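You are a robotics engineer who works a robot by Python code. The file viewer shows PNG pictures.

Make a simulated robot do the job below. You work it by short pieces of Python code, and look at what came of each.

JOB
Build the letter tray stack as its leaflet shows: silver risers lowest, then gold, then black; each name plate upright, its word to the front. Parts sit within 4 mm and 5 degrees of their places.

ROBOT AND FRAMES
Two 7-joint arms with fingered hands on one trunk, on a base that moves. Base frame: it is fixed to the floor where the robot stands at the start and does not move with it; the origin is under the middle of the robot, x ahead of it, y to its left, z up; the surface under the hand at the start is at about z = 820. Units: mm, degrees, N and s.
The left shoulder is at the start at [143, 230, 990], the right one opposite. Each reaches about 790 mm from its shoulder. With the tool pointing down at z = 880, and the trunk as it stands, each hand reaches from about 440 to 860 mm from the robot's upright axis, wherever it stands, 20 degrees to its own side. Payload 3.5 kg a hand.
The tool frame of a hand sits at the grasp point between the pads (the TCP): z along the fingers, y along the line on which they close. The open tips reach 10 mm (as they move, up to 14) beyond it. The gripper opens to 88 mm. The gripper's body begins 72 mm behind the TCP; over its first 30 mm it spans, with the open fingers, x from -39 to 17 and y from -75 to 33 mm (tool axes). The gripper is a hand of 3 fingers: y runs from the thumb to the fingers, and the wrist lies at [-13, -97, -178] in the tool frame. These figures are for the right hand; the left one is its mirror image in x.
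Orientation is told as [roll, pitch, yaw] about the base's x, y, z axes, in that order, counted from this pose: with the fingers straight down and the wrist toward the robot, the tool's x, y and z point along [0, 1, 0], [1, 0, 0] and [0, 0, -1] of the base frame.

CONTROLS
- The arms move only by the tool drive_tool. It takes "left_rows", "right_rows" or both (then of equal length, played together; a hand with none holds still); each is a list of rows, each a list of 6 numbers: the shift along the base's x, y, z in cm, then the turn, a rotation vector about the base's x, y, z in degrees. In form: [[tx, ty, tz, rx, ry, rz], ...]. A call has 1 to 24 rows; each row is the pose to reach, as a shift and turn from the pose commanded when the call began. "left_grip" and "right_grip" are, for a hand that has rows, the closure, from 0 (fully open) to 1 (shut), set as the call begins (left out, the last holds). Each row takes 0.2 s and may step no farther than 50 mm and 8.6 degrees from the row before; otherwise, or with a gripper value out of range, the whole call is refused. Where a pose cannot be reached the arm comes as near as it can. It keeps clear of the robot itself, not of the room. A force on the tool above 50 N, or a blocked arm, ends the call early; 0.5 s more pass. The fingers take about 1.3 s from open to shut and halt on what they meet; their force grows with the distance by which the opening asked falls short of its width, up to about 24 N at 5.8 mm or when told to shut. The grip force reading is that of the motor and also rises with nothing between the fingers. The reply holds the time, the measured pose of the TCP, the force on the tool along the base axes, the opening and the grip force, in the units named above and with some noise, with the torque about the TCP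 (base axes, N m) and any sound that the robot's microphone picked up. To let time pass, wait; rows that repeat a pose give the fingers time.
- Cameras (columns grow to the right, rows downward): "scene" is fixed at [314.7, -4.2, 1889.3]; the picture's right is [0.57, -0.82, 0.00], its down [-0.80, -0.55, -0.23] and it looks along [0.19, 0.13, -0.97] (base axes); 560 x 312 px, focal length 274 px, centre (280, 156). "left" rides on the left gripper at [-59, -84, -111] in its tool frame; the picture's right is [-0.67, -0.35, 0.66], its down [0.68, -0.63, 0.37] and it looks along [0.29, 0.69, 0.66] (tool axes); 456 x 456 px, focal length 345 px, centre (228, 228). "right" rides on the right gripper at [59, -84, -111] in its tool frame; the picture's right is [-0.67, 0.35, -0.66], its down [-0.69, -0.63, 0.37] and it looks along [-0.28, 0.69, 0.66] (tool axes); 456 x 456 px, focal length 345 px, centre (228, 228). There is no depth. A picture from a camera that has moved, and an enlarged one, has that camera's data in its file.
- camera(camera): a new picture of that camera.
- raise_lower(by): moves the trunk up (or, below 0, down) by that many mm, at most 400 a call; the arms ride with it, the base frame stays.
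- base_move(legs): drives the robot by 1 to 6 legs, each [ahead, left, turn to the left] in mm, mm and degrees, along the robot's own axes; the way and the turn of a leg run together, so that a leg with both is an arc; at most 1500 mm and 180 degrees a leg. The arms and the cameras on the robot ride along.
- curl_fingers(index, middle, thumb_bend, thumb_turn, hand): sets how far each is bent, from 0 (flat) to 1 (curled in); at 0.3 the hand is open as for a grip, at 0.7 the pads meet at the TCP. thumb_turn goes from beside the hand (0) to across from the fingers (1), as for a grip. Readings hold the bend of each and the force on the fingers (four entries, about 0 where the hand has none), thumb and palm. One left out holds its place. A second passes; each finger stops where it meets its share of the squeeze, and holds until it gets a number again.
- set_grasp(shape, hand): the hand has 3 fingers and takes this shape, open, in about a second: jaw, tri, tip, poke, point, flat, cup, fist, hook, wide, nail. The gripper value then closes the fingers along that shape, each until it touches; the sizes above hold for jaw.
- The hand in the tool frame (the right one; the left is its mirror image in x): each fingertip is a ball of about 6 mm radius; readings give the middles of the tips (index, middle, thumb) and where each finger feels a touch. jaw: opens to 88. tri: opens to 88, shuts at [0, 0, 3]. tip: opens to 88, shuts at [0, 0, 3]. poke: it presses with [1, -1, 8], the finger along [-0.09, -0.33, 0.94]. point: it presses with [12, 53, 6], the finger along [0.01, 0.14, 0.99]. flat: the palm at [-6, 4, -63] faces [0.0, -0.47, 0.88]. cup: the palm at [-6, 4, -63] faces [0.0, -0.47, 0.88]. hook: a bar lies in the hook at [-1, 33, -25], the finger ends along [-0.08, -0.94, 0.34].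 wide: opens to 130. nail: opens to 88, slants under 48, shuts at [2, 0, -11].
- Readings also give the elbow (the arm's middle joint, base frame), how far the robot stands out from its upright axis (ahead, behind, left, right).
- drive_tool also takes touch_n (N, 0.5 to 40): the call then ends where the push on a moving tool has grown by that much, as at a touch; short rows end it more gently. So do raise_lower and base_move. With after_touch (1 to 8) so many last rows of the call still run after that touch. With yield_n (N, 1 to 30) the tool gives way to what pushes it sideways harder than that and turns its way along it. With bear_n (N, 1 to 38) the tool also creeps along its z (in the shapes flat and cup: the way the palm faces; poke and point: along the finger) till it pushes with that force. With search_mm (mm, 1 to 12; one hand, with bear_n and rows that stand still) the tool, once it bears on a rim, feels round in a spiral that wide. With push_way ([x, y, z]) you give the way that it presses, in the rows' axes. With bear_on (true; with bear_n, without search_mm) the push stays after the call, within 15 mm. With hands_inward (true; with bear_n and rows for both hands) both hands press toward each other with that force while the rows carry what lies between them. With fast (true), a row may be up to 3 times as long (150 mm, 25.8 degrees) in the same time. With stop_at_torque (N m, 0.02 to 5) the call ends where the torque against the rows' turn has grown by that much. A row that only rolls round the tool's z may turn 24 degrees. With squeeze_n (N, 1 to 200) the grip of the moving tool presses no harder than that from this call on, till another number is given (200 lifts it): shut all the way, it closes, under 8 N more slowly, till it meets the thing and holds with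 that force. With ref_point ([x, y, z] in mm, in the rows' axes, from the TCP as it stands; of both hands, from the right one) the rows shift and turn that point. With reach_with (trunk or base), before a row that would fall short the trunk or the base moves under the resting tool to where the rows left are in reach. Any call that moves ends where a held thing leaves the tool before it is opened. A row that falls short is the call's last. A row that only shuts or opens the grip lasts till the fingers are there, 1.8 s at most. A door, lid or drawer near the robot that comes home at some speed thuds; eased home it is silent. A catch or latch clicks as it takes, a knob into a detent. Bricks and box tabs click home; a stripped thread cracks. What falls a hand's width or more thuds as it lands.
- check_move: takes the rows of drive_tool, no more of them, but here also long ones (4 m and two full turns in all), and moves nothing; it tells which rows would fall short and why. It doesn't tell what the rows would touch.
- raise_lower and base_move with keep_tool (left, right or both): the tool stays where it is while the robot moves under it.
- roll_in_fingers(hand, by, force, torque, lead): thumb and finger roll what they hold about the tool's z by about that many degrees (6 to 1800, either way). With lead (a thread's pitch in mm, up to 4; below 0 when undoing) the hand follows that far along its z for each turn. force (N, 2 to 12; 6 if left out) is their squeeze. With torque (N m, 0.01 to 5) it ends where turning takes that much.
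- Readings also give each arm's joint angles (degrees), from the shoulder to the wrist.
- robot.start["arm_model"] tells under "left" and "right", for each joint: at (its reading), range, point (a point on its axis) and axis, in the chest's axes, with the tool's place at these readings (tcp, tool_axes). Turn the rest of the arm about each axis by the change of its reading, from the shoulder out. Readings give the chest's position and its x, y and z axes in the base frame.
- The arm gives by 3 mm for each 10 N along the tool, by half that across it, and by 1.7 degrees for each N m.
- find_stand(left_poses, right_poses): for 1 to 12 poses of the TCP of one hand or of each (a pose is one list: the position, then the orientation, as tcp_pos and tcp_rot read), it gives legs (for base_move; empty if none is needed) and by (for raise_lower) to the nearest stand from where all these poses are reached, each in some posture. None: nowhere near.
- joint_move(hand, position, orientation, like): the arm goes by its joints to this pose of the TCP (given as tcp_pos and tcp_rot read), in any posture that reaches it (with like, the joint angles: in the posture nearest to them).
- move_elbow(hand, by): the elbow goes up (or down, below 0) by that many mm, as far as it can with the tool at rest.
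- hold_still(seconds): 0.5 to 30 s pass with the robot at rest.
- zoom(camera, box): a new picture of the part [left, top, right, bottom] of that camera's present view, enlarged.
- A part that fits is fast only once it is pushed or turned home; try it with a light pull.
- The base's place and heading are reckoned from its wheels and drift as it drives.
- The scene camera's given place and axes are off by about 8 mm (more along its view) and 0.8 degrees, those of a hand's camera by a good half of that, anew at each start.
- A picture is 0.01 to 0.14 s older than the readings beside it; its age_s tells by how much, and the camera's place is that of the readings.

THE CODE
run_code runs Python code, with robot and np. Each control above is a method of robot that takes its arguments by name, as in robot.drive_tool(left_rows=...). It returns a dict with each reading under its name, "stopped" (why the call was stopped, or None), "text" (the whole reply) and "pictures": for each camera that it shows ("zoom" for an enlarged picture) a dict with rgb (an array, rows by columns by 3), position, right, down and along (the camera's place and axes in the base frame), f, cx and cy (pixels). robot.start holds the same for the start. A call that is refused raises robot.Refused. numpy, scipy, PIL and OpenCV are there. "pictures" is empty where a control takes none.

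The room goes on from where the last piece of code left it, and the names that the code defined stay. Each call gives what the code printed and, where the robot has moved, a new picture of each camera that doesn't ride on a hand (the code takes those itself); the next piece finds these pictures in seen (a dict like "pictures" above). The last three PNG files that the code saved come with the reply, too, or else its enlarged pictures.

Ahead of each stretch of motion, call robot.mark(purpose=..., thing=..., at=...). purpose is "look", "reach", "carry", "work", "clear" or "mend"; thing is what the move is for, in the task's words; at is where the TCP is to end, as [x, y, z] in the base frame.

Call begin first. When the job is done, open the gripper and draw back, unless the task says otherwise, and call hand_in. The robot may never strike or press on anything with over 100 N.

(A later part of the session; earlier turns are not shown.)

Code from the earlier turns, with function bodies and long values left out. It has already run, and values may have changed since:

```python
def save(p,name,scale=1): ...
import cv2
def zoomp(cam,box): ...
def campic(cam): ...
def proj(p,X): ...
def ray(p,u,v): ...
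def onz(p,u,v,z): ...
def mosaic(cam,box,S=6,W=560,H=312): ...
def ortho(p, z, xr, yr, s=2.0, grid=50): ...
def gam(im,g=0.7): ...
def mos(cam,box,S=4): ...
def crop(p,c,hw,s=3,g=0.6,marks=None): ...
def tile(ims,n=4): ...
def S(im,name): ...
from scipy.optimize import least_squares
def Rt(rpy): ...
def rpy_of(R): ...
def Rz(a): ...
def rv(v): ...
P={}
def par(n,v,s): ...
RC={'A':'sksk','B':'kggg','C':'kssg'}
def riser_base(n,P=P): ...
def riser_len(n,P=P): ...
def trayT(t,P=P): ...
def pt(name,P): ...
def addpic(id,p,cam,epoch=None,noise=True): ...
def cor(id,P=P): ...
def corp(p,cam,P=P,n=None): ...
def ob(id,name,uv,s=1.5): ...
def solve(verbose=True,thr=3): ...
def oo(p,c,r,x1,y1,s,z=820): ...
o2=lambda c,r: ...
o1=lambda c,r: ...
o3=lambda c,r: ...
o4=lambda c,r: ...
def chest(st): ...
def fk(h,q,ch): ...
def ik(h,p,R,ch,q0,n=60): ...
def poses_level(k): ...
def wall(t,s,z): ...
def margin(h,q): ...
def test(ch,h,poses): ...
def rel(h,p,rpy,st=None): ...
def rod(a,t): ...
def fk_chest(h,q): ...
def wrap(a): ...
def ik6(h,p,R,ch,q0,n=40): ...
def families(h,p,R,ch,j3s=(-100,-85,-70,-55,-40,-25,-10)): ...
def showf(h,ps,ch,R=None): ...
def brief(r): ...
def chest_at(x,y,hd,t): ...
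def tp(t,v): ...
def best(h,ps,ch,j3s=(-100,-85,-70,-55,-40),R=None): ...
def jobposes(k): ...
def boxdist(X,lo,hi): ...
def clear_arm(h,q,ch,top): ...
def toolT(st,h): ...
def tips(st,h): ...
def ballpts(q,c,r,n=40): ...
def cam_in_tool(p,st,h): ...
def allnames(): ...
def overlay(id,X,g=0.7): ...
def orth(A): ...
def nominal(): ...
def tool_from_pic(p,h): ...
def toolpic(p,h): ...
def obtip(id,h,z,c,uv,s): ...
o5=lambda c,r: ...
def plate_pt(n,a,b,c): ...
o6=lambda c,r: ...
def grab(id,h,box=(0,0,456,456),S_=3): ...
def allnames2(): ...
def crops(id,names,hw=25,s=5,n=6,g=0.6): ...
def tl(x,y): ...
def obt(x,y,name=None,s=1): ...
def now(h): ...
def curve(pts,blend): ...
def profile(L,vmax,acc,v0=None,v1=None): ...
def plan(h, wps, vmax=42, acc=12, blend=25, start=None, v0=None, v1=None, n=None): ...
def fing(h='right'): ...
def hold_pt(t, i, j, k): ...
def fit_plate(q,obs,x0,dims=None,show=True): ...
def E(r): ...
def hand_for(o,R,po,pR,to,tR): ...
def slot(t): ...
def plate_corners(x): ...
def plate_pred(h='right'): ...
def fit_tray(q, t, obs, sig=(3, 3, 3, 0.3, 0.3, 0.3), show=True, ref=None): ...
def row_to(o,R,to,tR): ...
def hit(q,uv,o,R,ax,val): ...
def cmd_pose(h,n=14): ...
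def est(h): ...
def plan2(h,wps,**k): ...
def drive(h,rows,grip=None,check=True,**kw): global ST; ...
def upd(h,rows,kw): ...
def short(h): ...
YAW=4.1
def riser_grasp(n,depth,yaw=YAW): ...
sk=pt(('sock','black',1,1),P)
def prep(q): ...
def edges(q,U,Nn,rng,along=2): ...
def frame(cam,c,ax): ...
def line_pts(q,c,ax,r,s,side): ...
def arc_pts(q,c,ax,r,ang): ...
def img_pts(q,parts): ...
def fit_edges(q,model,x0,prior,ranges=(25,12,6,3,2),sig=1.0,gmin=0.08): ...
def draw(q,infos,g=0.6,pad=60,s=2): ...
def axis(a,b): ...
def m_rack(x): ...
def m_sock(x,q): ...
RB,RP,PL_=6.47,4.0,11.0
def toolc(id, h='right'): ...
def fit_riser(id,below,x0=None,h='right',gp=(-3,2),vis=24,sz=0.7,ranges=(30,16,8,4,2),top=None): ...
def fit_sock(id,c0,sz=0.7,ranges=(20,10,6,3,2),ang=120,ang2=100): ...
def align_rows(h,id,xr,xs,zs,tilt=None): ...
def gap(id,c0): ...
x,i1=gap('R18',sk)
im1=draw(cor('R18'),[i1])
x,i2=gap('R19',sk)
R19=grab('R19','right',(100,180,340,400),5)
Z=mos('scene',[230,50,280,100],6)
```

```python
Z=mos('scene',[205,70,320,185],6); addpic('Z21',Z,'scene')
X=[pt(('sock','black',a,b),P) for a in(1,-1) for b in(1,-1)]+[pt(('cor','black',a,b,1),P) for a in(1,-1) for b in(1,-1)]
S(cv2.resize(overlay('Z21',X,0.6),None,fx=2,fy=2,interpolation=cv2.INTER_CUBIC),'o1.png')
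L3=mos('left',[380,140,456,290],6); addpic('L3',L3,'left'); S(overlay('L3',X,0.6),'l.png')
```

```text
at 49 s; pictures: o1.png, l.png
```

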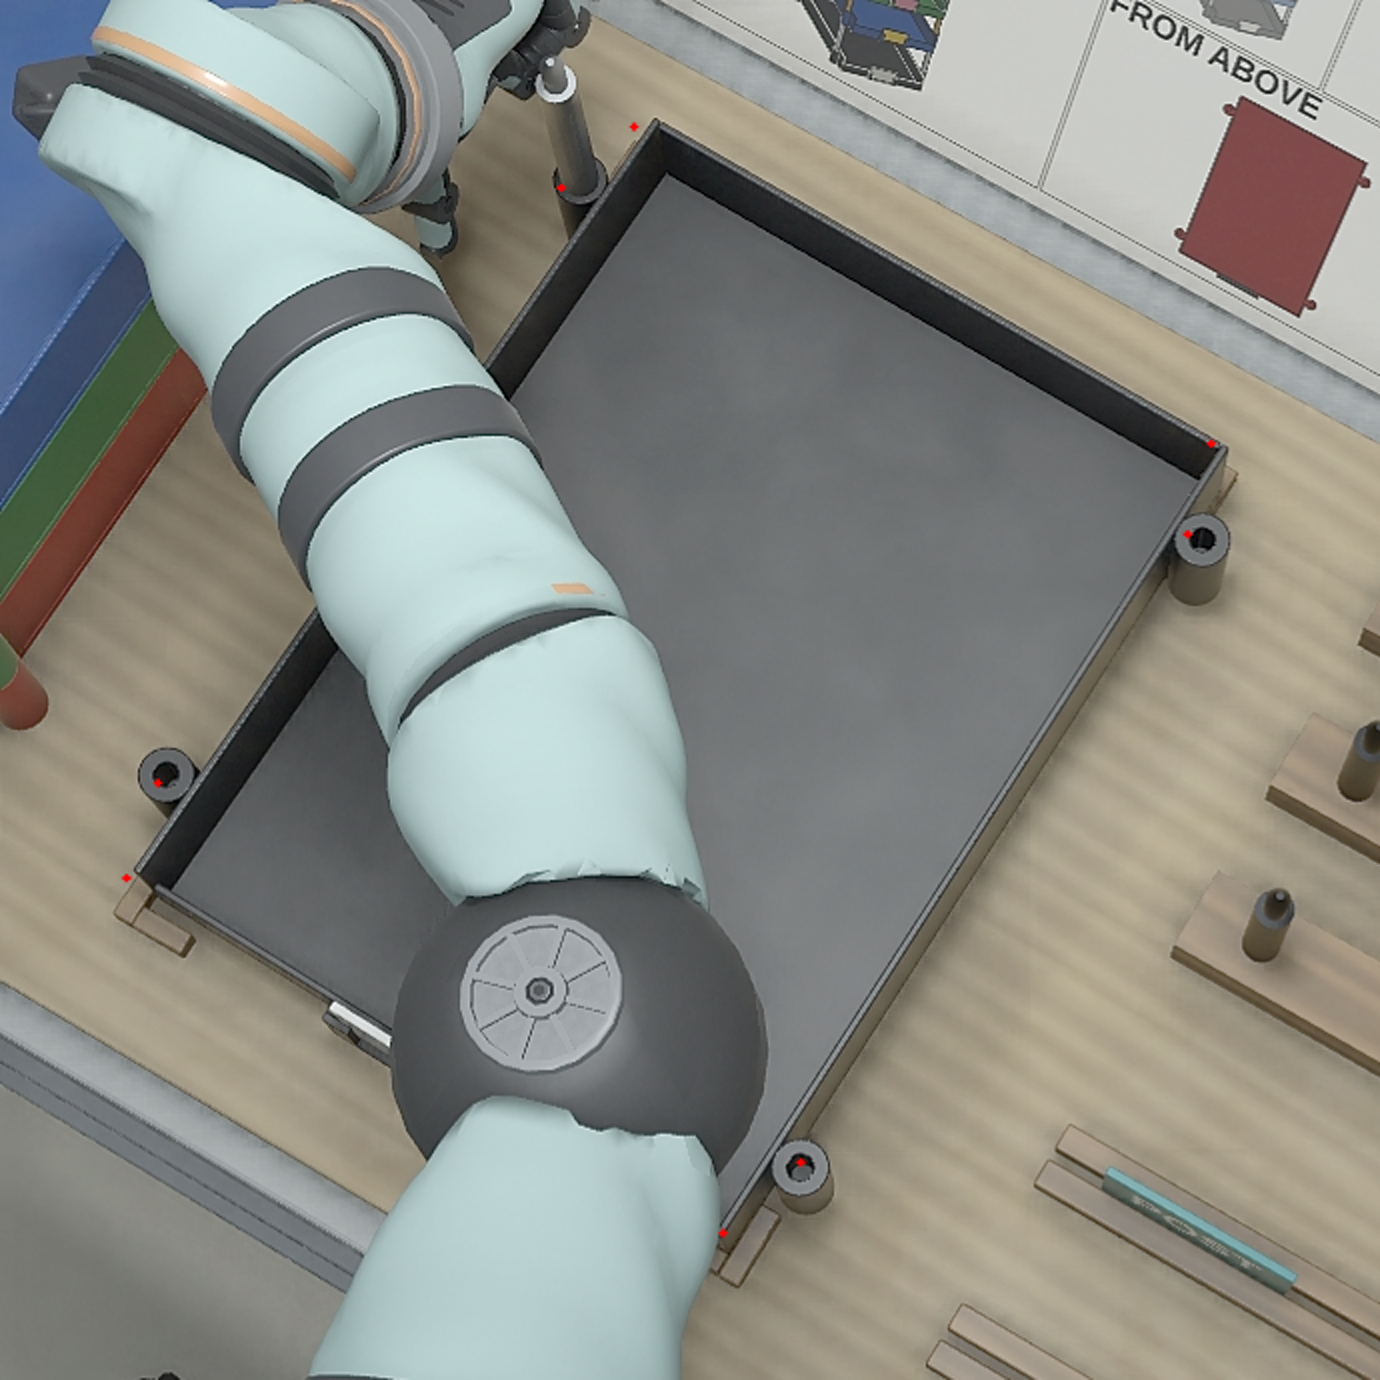

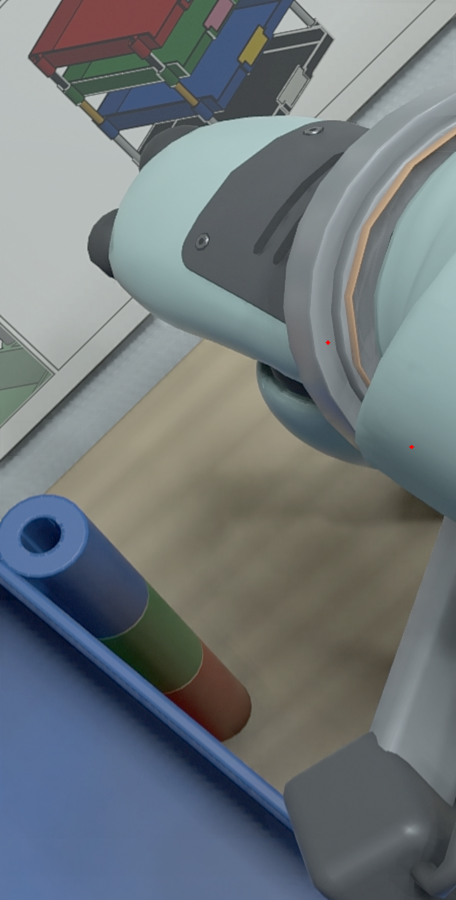

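```python
obsZ=[((167,775),('sock','black',-1,1)),((1203,539.5),('sock','black',1,-1)),((801,1167.5),('sock','black',-1,-1)),((580,181),('sock','black',1,1)),((656,118),('cor','black',1,1,1)),((1228,448),('cor','black',1,-1,1)),((134,871),('cor','black',-1,1,1))]
obsZ=[(np.array(u)/2,n) for u,n in obsZ]
R20=grab('R20','right',(60,230,260,400),6)
qz=cor('Z21'); qr=cor('R20')
S(gam(R20['rgb'],0.5),'r.png')
c=tp('black',[0,0,0])
X=np.array([pt(n,P) for _,n in obsZ]); U=np.array([u for u,_ in obsZ])
s=least_squares(lambda x:np.r_[((proj(qz,c+x[:3]+(X-c)@rv(x[3:]).T)-U)/0.4).ravel(),x/[5,5,4,2,2,3]],np.zeros(6)); print(s.x,np.round(s.fun,1),np.sqrt(np.diag(np.linalg.inv(s.jac.T@s.jac))))
ims=[]
for a,b in[(1,1),(1,-1),(-1,1),(-1,-1)]:
    for id in('M1','Z21'):
        q=cor(id); ims.append(crop(q,proj(q,pt(('cor','black',a,b,0),P)),40,4,0.55))
S(tile(ims,4),'c.png')
```

```text
R20 tcp from cam [681.76 404.92 925.69] [-4.4  -6.8   4.32]
[ 2.35 -3.49  2.95 -0.13 -1.43 -1.21] [-0.   0.5 -0.2  0.3 -0.3 -0.1  0.7 -1.3 -1.6  1.3  0.8 -0.   0.5 -0.7  0.5 -0.7  0.7 -0.1 -0.7 -0.4] [0.23 0.25 0.71 0.17 0.17 0.05]
at 49 s; pictures: r.png, c.png
```

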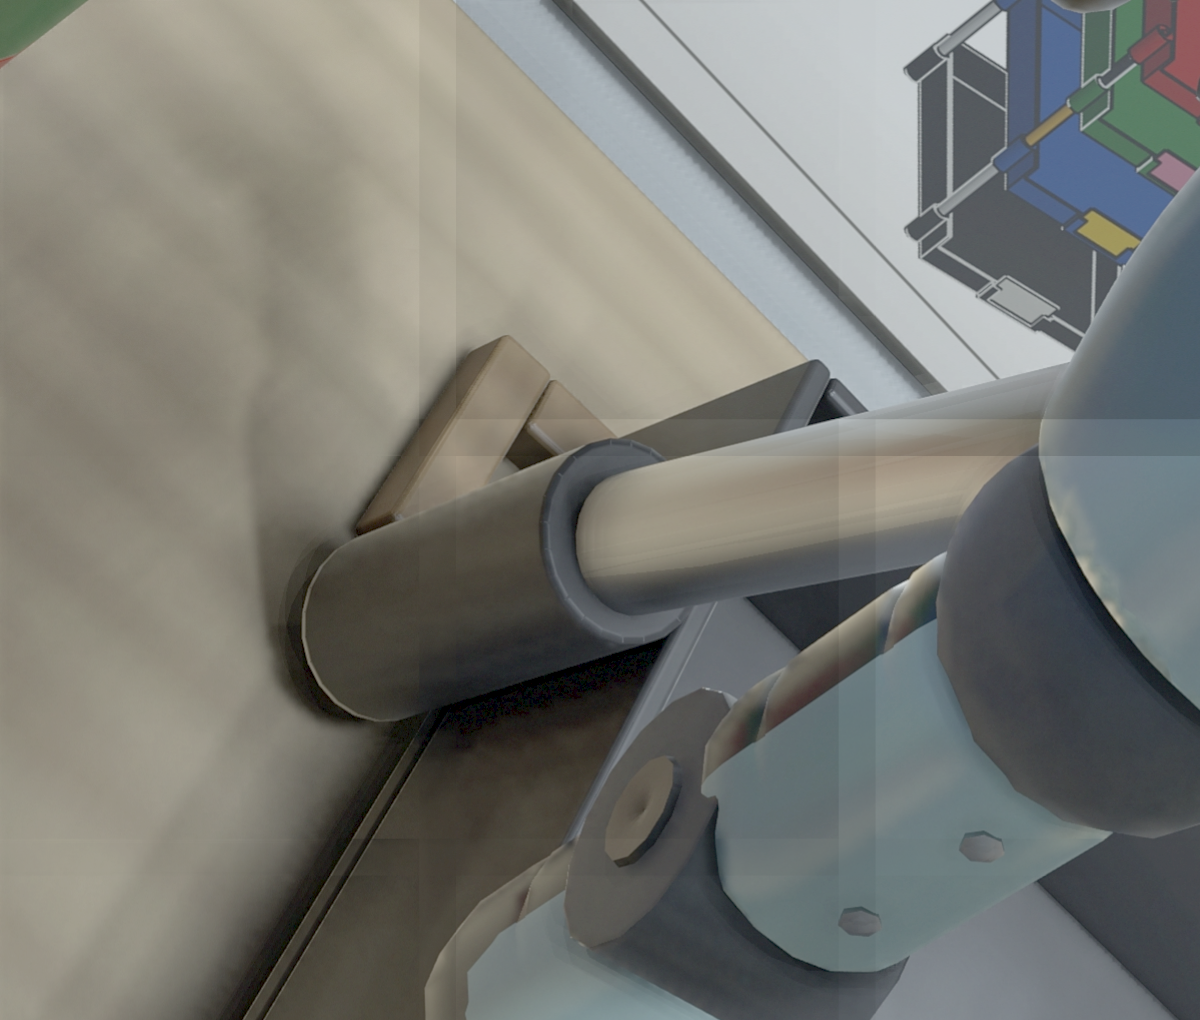

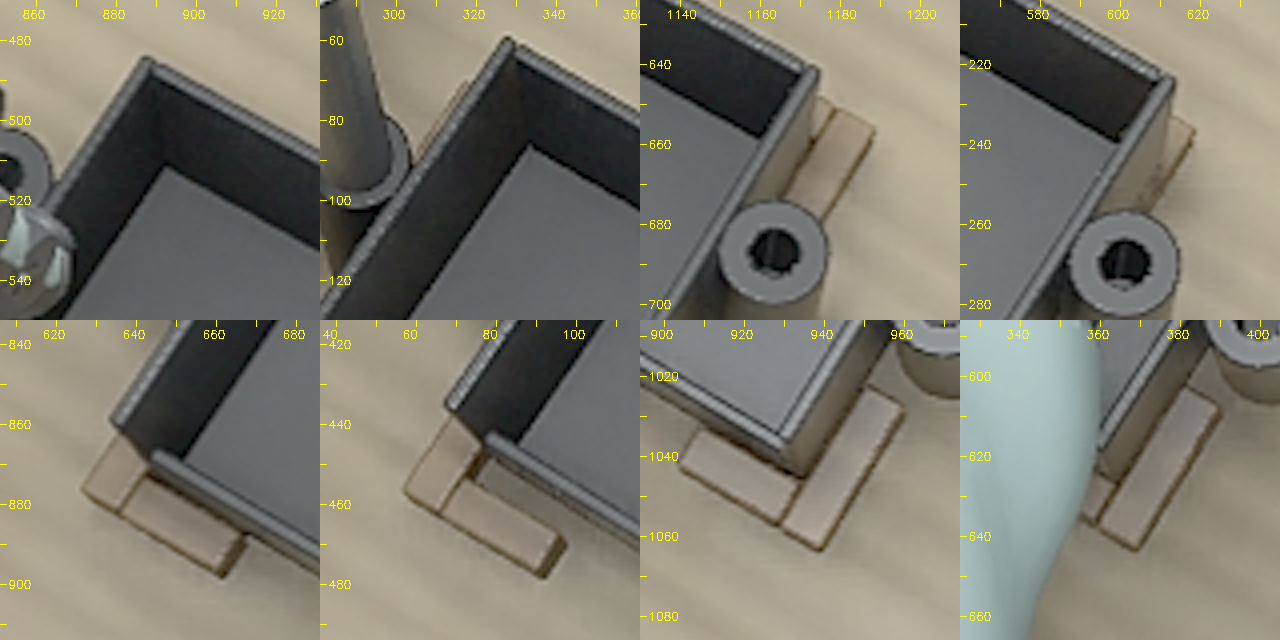

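```python
robot.mark(purpose='mend',thing='black tray',at=[683,422,1000])
o,R=est('right')
rows=plan2('right',[(o+[0,16,2],None),(o+[0,17,75],[0,0,YAW])],vmax=20,acc=5,blend=6,v0=3)
drive('right',rows); fing()
ST=robot.set_grasp(shape='jaw',hand='right'); short('right'); fing()
R21=grab('R21','right',(0,150,300,456),4); S(overlay('R21',[sk,sk+[0,0,80],sk+[0,0,96]],0.55),'r.png')
Z=mos('scene',[205,60,320,185],6); addpic('Z22',Z,'scene')
X=[pt(('sock','black',a,b),P) for a in(1,-1) for b in(1,-1)]+[pt(('cor','black',a,b,1),P) for a in(1,-1) for b in(1,-1)]
S(cv2.resize(overlay('Z22',X,0.6),None,fx=2,fy=2,interpolation=cv2.INTER_CUBIC),'o1.png')
```

```text
t 51.1 R cam [ 682.57  422.99 1001.06] [0.11 0.09 4.36] cmd [ 682.63  422.69 1002.35] [-0.   0.   4.1] F [-0.3 -0.8  0.5] T [ 0.02  0.   -0.02] w 82.6 g 0.1 q [108   1 -69  34  84 -84  79] el [ 395.  182. 1166.]
tips [[-0.5, 49.0, 2.6], [-7.5, -3.2, -40.0], [0.0, -49.8, 0.8]] forces [0.0, 0.1, 0.0, 0.1, 0.0, 0.1] bend [0.31, 0.93, 0.3, 0.97] touch None w 82.6 g 0.1 meanF None
t 52.0 R cam [ 682.51  422.89 1001.14] [0.08 0.06 4.34] cmd [ 682.63  422.69 1002.35] [-0.   0.   4.1] F [ 0.6  0.3 -0.2] T [ 0.01 -0.03 -0.02] w 82.9 g 0.1 q [108   1 -69  34  84 -84  79] el [ 398.  183. 1167.]
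tips [[5.5, 51.0, 1.8], [-8.6, 44.4, 3.7], [0.0, -49.8, 0.8]] forces [0.1, 0.1, 0.1, 0.1, 0.0, 0.0] bend [0.31, 0.36, 0.3, 0.97] touch None w 82.9 g 0.1 meanF None
R21 tcp from cam [ 682.51  422.89 1001.14] [0.08 0.06 4.34]
at 52 s; pictures: scene, r.png, o1.png
```

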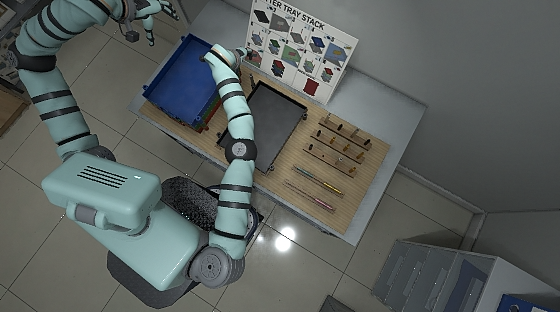

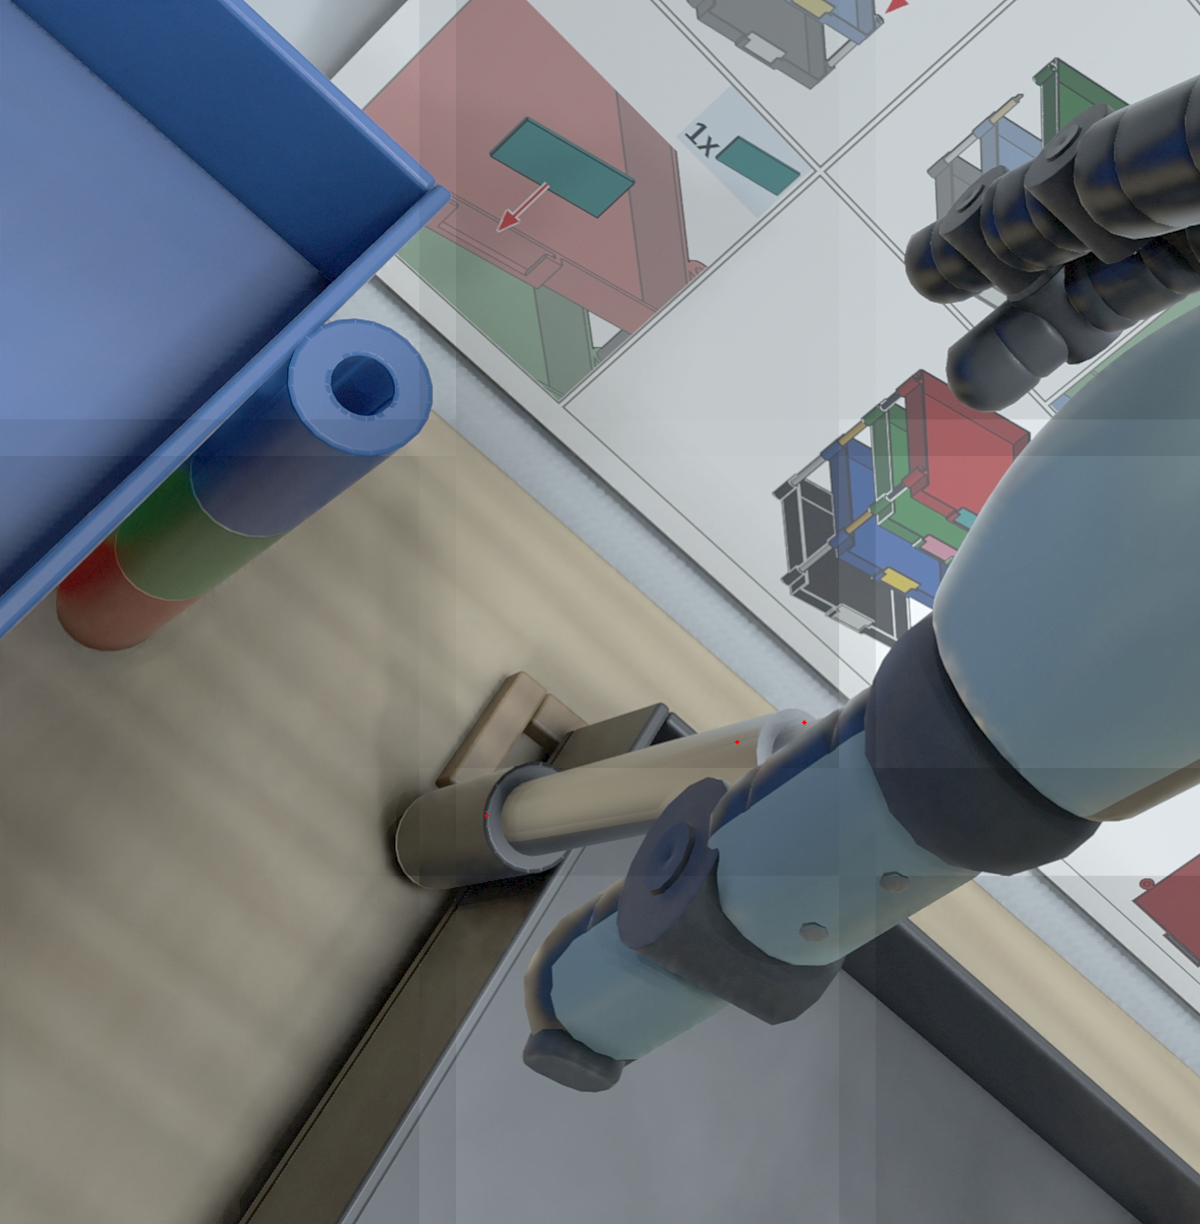

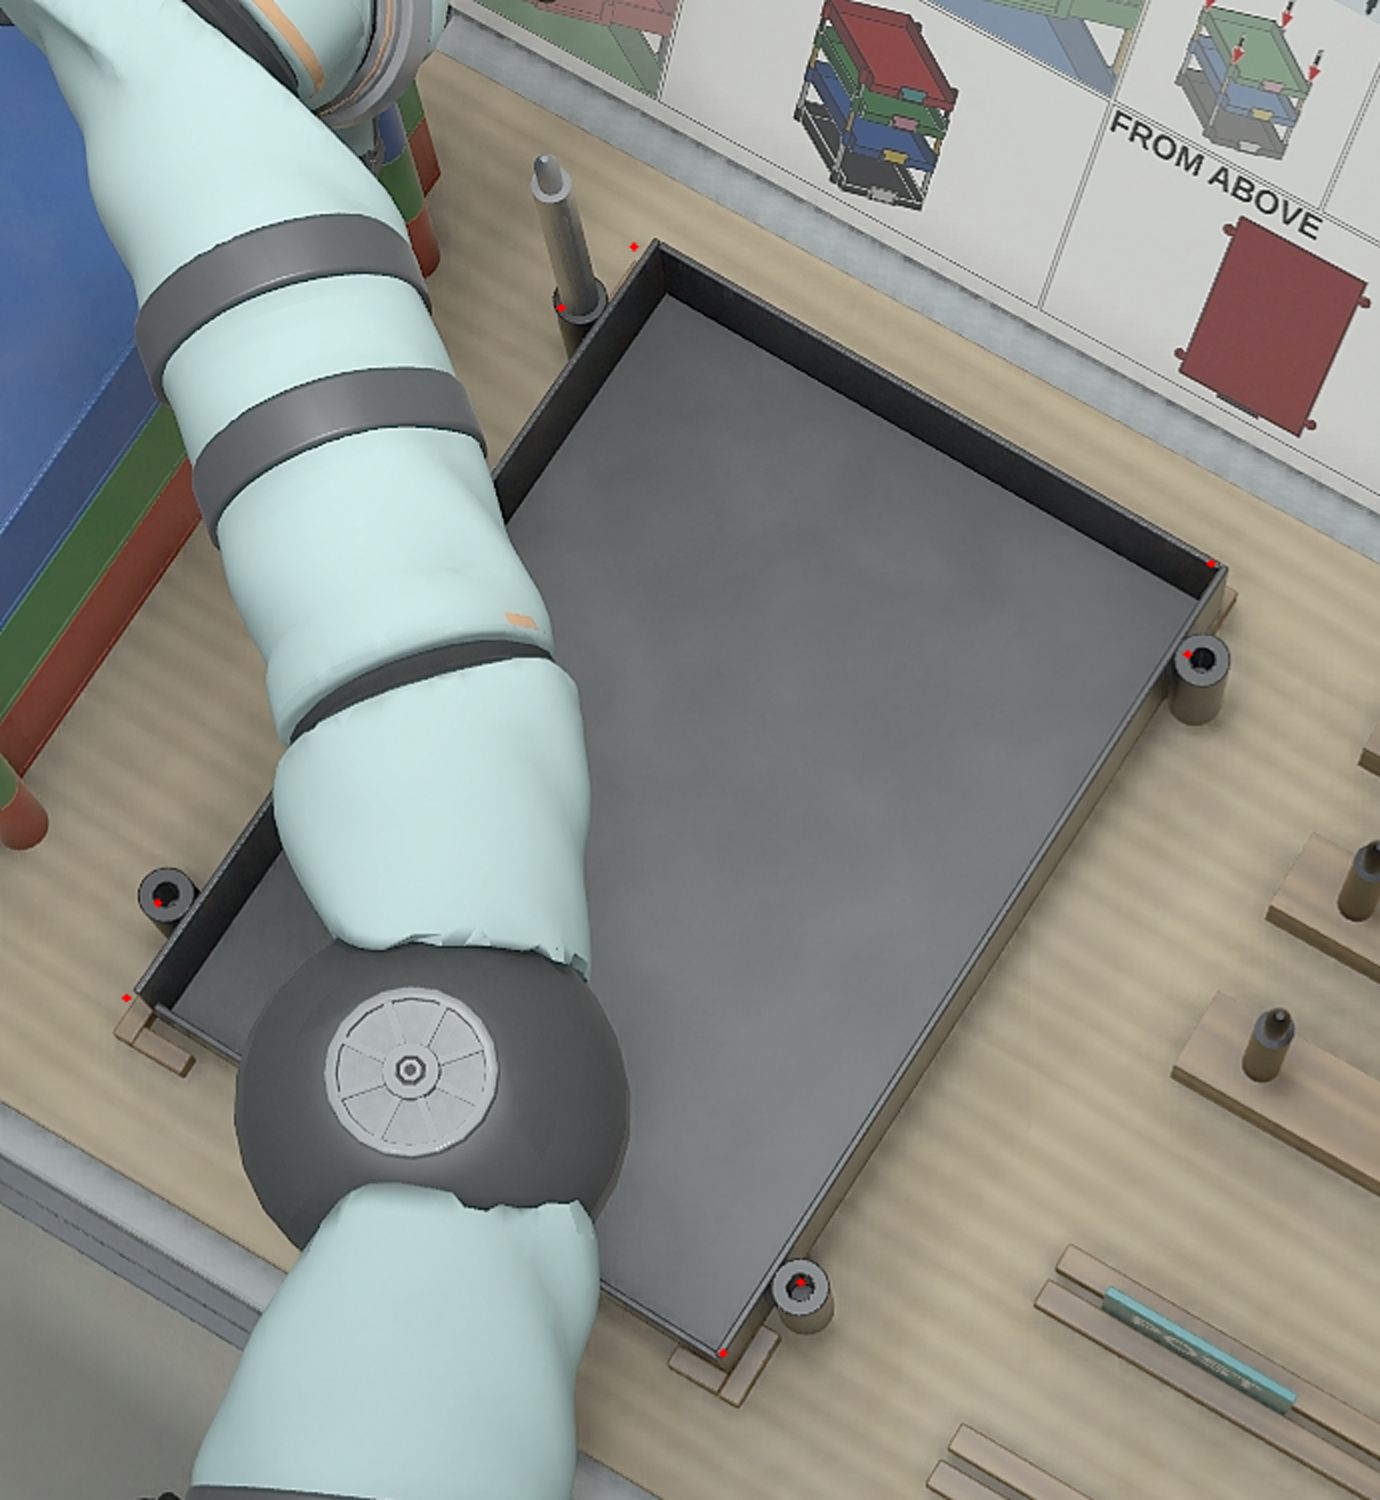

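```python
xs_=s.x.copy(); c=tp('black',[0,0,0])
w0=tp('black',[156,20,27]); w1=c+xs_[:3]+rv(xs_[3:])@(w0-c); print(w0,w1,w0-w1)
g=w1+[-0.3,0,3]
robot.mark(purpose='mend',thing='black tray',at=g.tolist())
o,R=est('right')
rows=plan2('right',[([g[0]-4,g[1],1003],[0,0,3]),(g,None)],vmax=40,acc=10,blend=50)
drive('right',rows,grip=0.7); fing()
R22=grab('R22','right',(0,100,330,456),3); S(overlay('R22',[w1,w1+[0,0,12]],0.55),'r.png')
```

```text
[727.11 296.73 855.  ] [729.37 290.05 861.72] [-2.25  6.68 -6.73]
t 54.4 R cam [728.56 287.88 863.99] [ 0.16 -0.04  3.24] cmd [728.26 290.05 865.42] [-0.  0.  3.] F [-0.4  0.1  0.1] T [-0.02 -0.01  0.02] w 26.0 g 0.1 q [ 90  18 -76  50  72 -68  77] el [ 424.   70. 1091.]
tips [[4.6, 18.7, 3.5], [-8.8, 19.1, 3.1], [-0.8, -19.8, 1.5]] forces [0.0, 0.1, 0.0, 0.0, 0.0, 0.0] bend [0.58, 0.58, 0.58, 1.0] touch None w 26.0 g 0.1 meanF None
R22 tcp from cam [728.56 287.88 863.99] [ 0.16 -0.04  3.24]
at 54 s; pictures: scene, r.png
```

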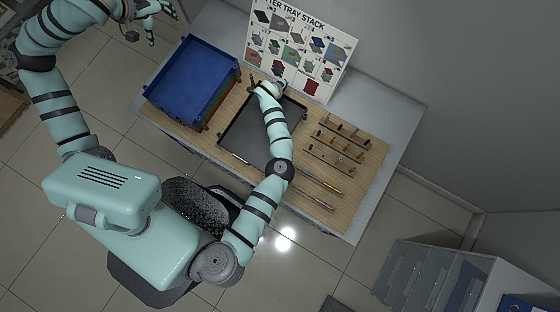

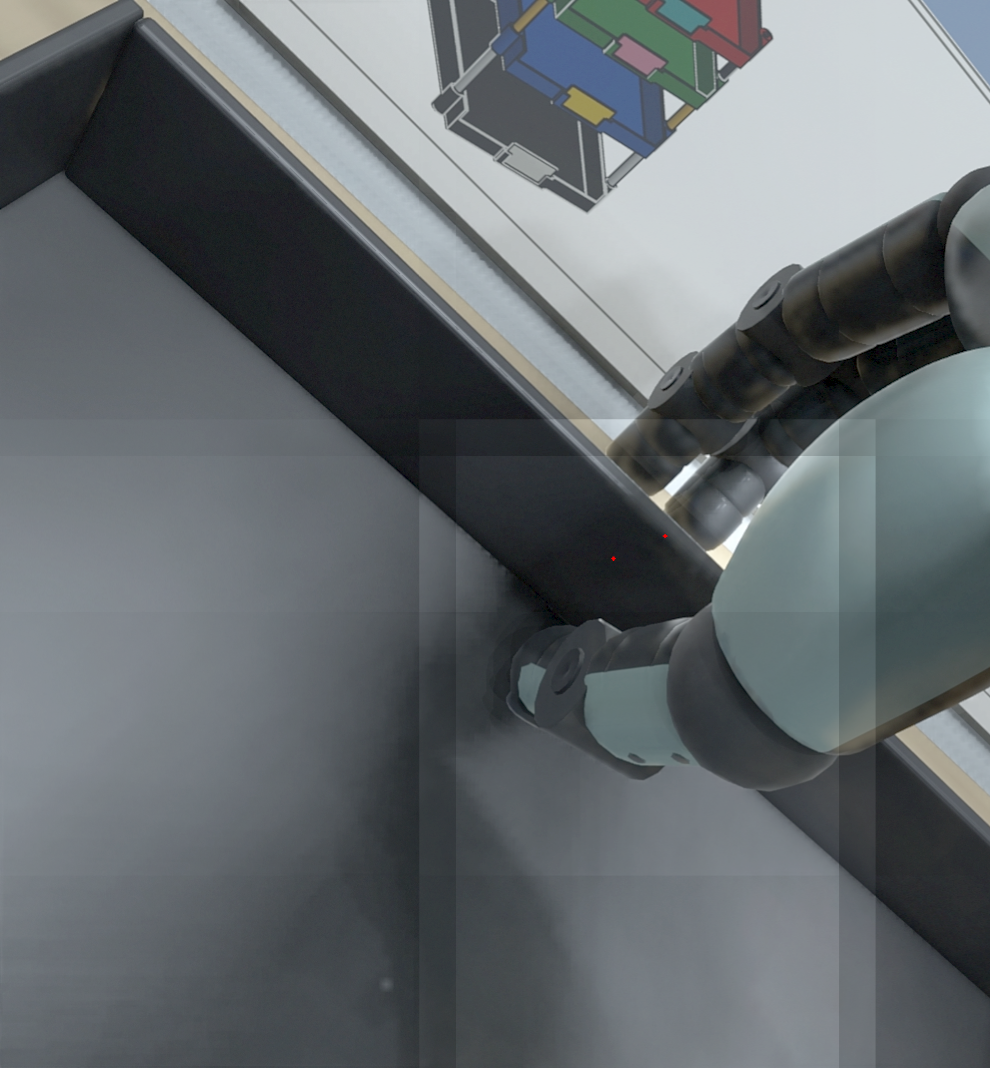

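```python
drive('right',[[0,0,0,0,0,0]],grip=1.0,squeeze_n=14,check=False); fing()
def tray_now(id,obs,t='black',sig=(6,6,5,2,2,3)):
    c=tp(t,[0,0,0]); q=cor(id); X=np.array([pt(n,P) for _,n in obs]); U=np.array([u for u,_ in obs])
    s=least_squares(lambda x:np.r_[((proj(q,c+x[:3]+(X-c)@rv(x[3:]).T)-U)/0.4).ravel(),x/np.array(sig)],np.zeros(6)); print(s.x,'res',np.round(s.fun[:-6],1)); return s.x
def scene_black(id):
    Z=mos('scene',[205,60,320,185],6); addpic(id,Z,'scene')
    ims=[]; q=cor(id)
    for a,b in[(1,1),(1,-1),(-1,1),(-1,-1)]:
        ims.append(crop(q,proj(q,tp('black',[a*145,b*118,20])),55,3,0.55,proj(q,[pt(('sock','black',a,b),P),pt(('cor','black',a,b,1),P)])))
    S(tile(ims,4),'c.png')
d=np.array([-2.6,6.7,0])
drive('right',[[*(d*f/10),0,0,1.2*f] for f in(0.2,0.5,0.8,1,1)],check=False); fing()
scene_black('Z23')
```

```text
t 55.9 R cam [728.67 287.85 864.58] [ 0.16 -0.1   3.23] cmd [728.26 290.05 865.42] [-0.  0.  3.] F [1.2 0.4 0.2] T [ 0.03 -0.02 -0.03] w 0.0 g 13.4 q [ 90  18 -76  50  72 -68  77] el [ 425.   72. 1093.]
tips [[5.5, 6.5, 4.5], [-8.8, 7.6, 4.1], [-0.2, -5.6, 3.1]] forces [1.8, 1.5, 0.1, 0.0, 2.0, 0.1] bend [0.67, 0.68, 0.7, 1.0] touch [[4.8, 2.6, 3.5], [-9.4, 2.3, 3.5], [0.4, 0.5, 2.8]] w 0.0 g 13.4 meanF [0.88, 0.02, 0.14]
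t 57.4 R cam [726.51 295.72 862.96] [ 0.08 -0.03  4.16] cmd [725.66 296.75 865.42] [-0.   0.   4.2] F [ 3.4 -1.2  0.7] T [ 0.02 -0.02  0.04] w 0.0 g 14.1 q [ 90  17 -76  50  72 -68  76] el [ 421.   78. 1087.]
tips [[5.1, 3.8, 4.5], [-8.5, 4.9, 3.0], [-0.2, -6.6, 1.2]] forces [10.1, 4.4, 0.1, 0.0, 11.9, 0.0] bend [0.69, 0.7, 0.7, 1.0] touch [[5.3, 0.8, 3.9], [-9.0, 0.7, 2.7], [0.8, -1.9, 1.9]] w 0.0 g 14.1 meanF None
at 57 s; pictures: scene, c.png
```

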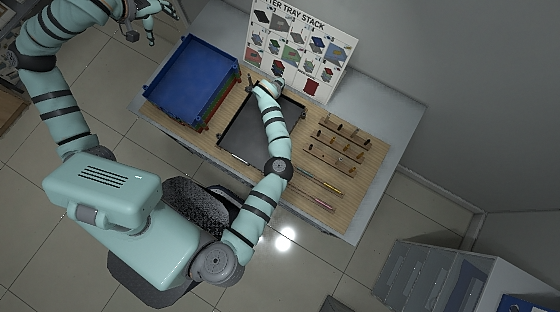

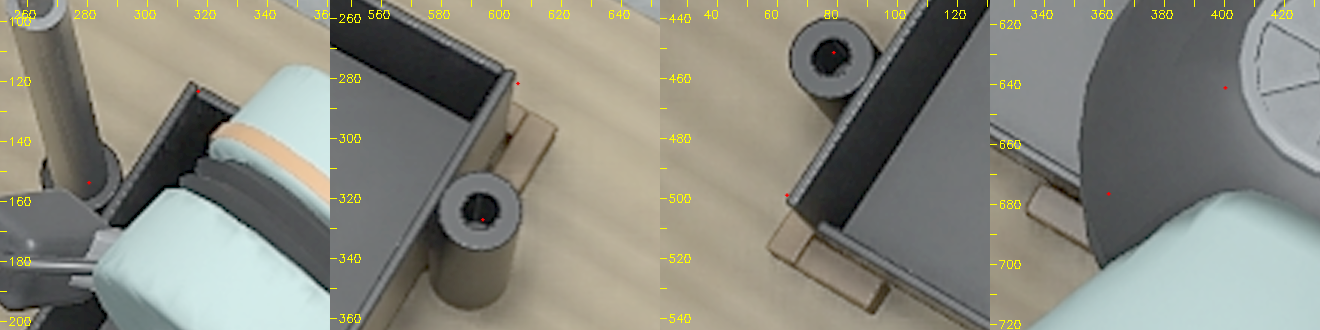

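```python
drive('right',[[0.07,-0.01,-z/10,0,0,0] for z in(1.5,3.5,5.5,7.5,8.5)],touch_n=6,check=False); fing()
scene_black('Z24')
```

```text
t 58.5 R cam [726.26 296.28 857.06] [0.05 0.06 4.17] cmd [726.36 296.65 856.92] [-0.   0.   4.2] F [ 0.3  0.3 -1.1] T [ 0.02  0.01 -0.03] w 0.0 g 13.9 q [ 89  16 -76  48  72 -66  75] el [ 421.   80. 1086.]
tips [[5.1, 3.8, 4.5], [-8.5, 4.9, 3.0], [-0.2, -6.6, 1.2]] forces [10.0, 3.7, 0.1, 0.0, 12.9, 0.0] bend [0.7, 0.7, 0.7, 1.0] touch [[5.4, 0.4, 3.6], [-8.5, 1.5, 3.2], [-0.5, -1.8, 2.1]] w 0.0 g 13.9 meanF None
at 59 s; pictures: scene, c.png
```

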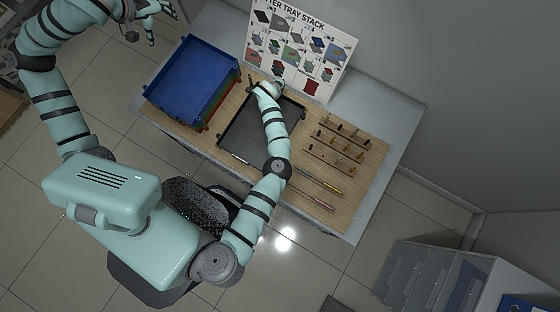

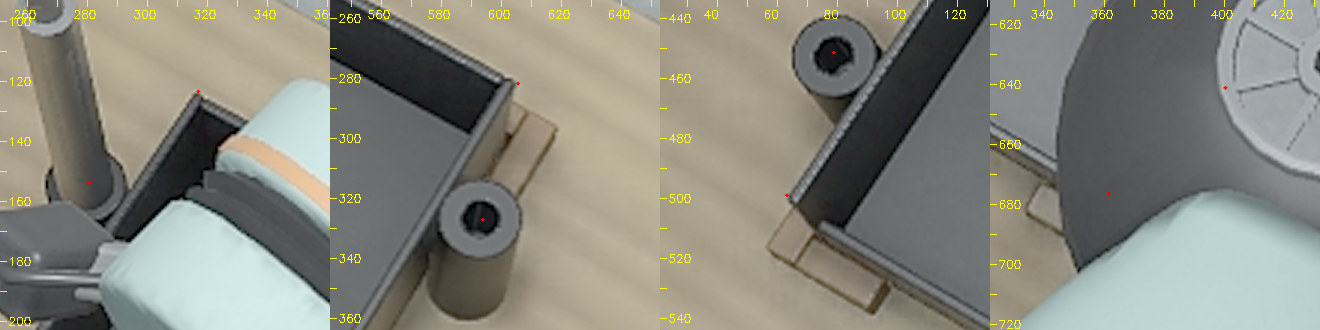

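```python
drive('right',[[0,0,-z/10,0,0,0] for z in(1.2,2.2,2.2)],check=False); fing()
robot.mark(purpose='clear',thing='black tray',at=[726,297,900])
drive('right',[[0,0,0,0,0,0]]*3,grip=0.62,check=False); fing()
def riser_grasp(n,depth,yaw=YAW,gx=-0.7,gy=0.3):
    return riser_base(n)+[0,0,riser_len(n)-depth+3]-Rt([0,0,yaw])@np.array([gx,gy,0])
g=riser_grasp('A1',22); o,R=est('right')
robot.mark(purpose='reach',thing='silver riser',at=g.tolist())
rows=plan2('right',[(o+[0,0,60],None),([g[0]-3,g[1]+70,972],[0,0,YAW]),([g[0],g[1],968],None),(g,None)],vmax=42,acc=10,blend=[30,40,18]); print(len(rows))
drive('right',rows); fing()
R23=grab('R23','right',(60,150,340,400),4)
S(overlay('R23',[pt(n,P) for n in allnames2()]),'r.png')
scene_black('Z25')
```

```text
t 59.2 R cam [727.08 296.01 855.44] [ 0.11 -0.11  4.29] cmd [726.36 296.65 854.72] [-0.   0.   4.2] F [1.4 1.2 4. ] T [ 0.05 -0.04  0.01] w 0.0 g 14.0 q [ 89  16 -76  48  72 -66  75] el [ 423.   79. 1085.]
tips [[2.4, 3.9, 4.1], [-8.5, 4.9, 3.0], [-0.2, -6.6, 1.2]] forces [10.5, 4.2, 0.0, 0.0, 13.1, 0.0] bend [0.69, 0.7, 0.7, 1.0] touch [[2.2, 1.0, 3.8], [-9.1, 1.0, 2.4], [0.3, -2.0, 2.3]] w 0.0 g 14.0 meanF None
t 61.2 R cam [726.9  294.91 854.13] [-0.04  0.07  4.24] cmd [726.36 296.65 854.72] [-0.   0.   4.2] F [ 0.3 -0.4  0.3] T [ 0.   -0.04  0.  ] w 33.2 g 0.1 q [ 89  16 -76  48  72 -66  75] el [ 423.   79. 1085.]
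tips [[4.8, 23.0, 3.6], [-9.6, 23.1, 4.2], [0.6, -21.9, 1.6]] forces [0.1, 0.0, 0.0, 0.1, 0.0, 0.0] bend [0.55, 0.55, 0.55, 1.0] touch None w 33.2 g 0.1 meanF [0.52, 0.6, 1.19]
12
t 64.5 R cam [737.56  62.54 906.85] [ 0.06 -0.01  4.26] cmd [736.49  62.87 907.4 ] [-0.   0.   4.1] F [-0.3  0.1  0.2] T [ 0.02 -0.02  0.03] w 33.2 g 0.1 q [ 81  51 -68  70  81 -65  57] el [ 389. -100. 1113.]
tips [[4.8, 23.0, 3.6], [-9.6, 23.1, 4.2], [0.6, -21.9, 1.6]] forces [0.0, 0.0, 0.0, 0.1, 0.1, 0.0] bend [0.55, 0.55, 0.55, 1.0] touch None w 33.2 g 0.1 meanF None
R23 tcp from cam [737.56  62.54 906.85] [ 0.06 -0.01  4.26]
at 65 s; pictures: scene, r.png, c.png
```

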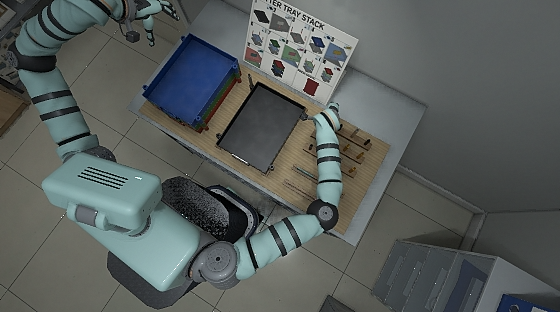

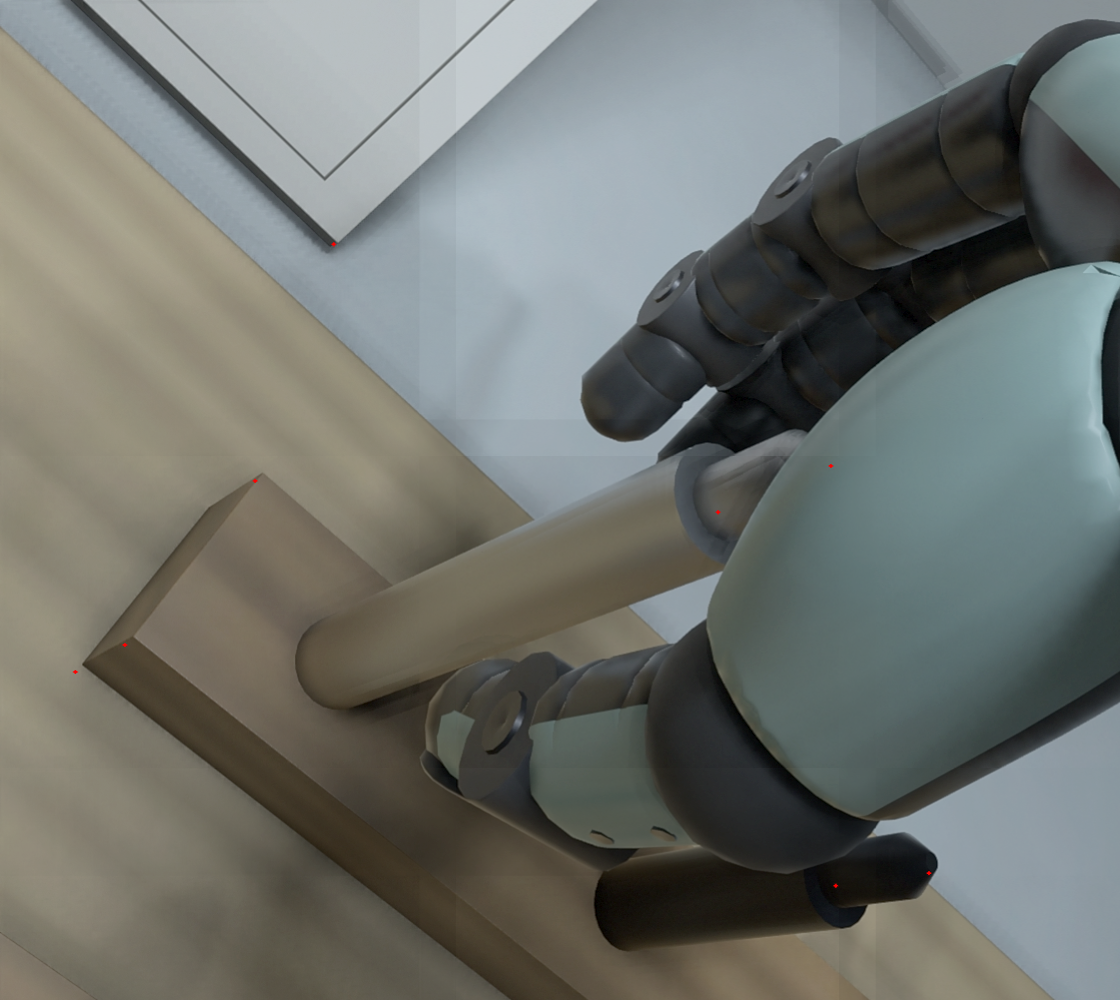

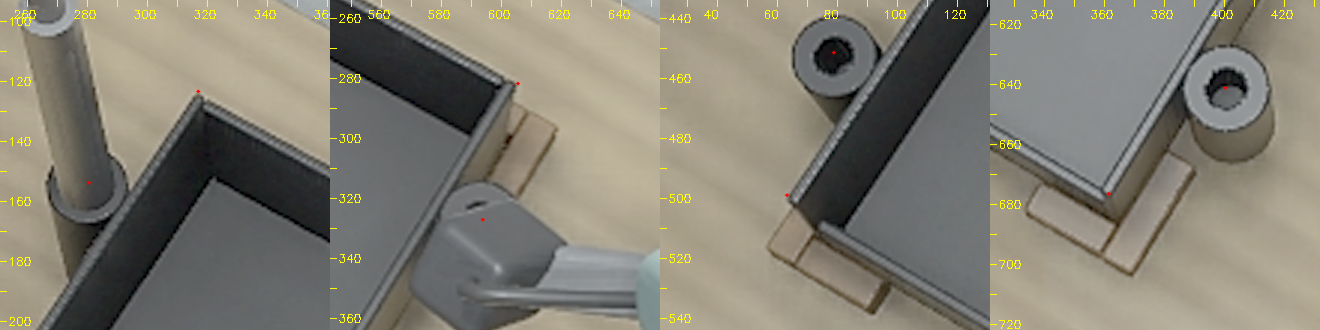

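```python
def fit_rack(id,n,h='right',smax=None,show=True):
    q=cor(id); c0=riser_base(n); L={'s':80,'g':62,'k':44}[RC[n[0]][int(n[1])-1]]; o,R=toolc(id,h); ax=axis(0,0)
    m=lambda x:[line_pts(q,x[:3],ax,RB,np.linspace(2,L-4,22),1),line_pts(q,x[:3],ax,RB,np.linspace(2,L-4,22),-1),arc_pts(q,x[:3],ax,RB,np.linspace(-75,75,15)),arc_pts(q,x[:3]+ax*(L-0.1),ax,RB,np.linspace(-70,70,15))]
    x,i=fit_edges(q,m,c0,lambda x:(x-c0)/[1.5,1.5,1.0],ranges=(20,12,6,3,2))
    print(n,'shift',x-c0,'in tool',(x-o)@R,'inl %.2f'%i['inl'],'sd',i['sd']); return x,i
R23=grab('R23','right',(110,230,280,350),6)
x,i=fit_rack('R23','A1'); S(draw(cor('R23'),[i],s=1),'c.png')
o,R=toolc('R23')
g=x+[0,0,80-31+3]-R@[-0.7,0.3,0]; d=(g-o)/10; print(d)
rows=[[*(d*f),0,0,0] for f in(0.5,0.9,1,1,1,1,1,1,1,1)]
drive('right',rows,grip=0.95,squeeze_n=8); fing()
R24=grab('R24','right',(100,220,300,380),6); S(gam(R24['rgb'],0.6),'r.png')
```

```text
R23 tcp from cam [737.56  62.54 906.85] [ 0.06 -0.01  4.26]
A1 shift [ 1.62 -0.04  0.26] in tool [-0.58  1.65 61.43] inl 0.93 sd [0.07 0.04 0.1 ]
[ 0.13  0.03 -0.94]
t 66.6 R cam [738.1   64.04 897.95] [0.05 0.   4.21] cmd [737.84  63.16 897.98] [-0.   0.   4.1] F [ 0.  -0.8  0.4] T [-0.01 -0.02  0.02] w 7.7 g 6.0 q [ 80  50 -68  69  80 -63  57] el [ 391.  -98. 1105.]
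tips [[5.0, 7.5, 3.0], [-9.3, 9.4, 2.8], [0.3, -9.9, 2.2]] forces [3.3, 3.7, 0.1, 0.0, 4.7, 0.0] bend [0.7, 0.67, 0.66, 1.0] touch [[1.4, 5.4, 3.4], [-7.0, 6.2, 3.0], [-0.9, -6.1, 2.1]] w 7.7 g 6.0 meanF [0.04, 0.15, 0.42]
R24 tcp from cam [738.1   64.04 897.95] [0.05 0.   4.21]
at 67 s; pictures: scene, c.png, r.png
```

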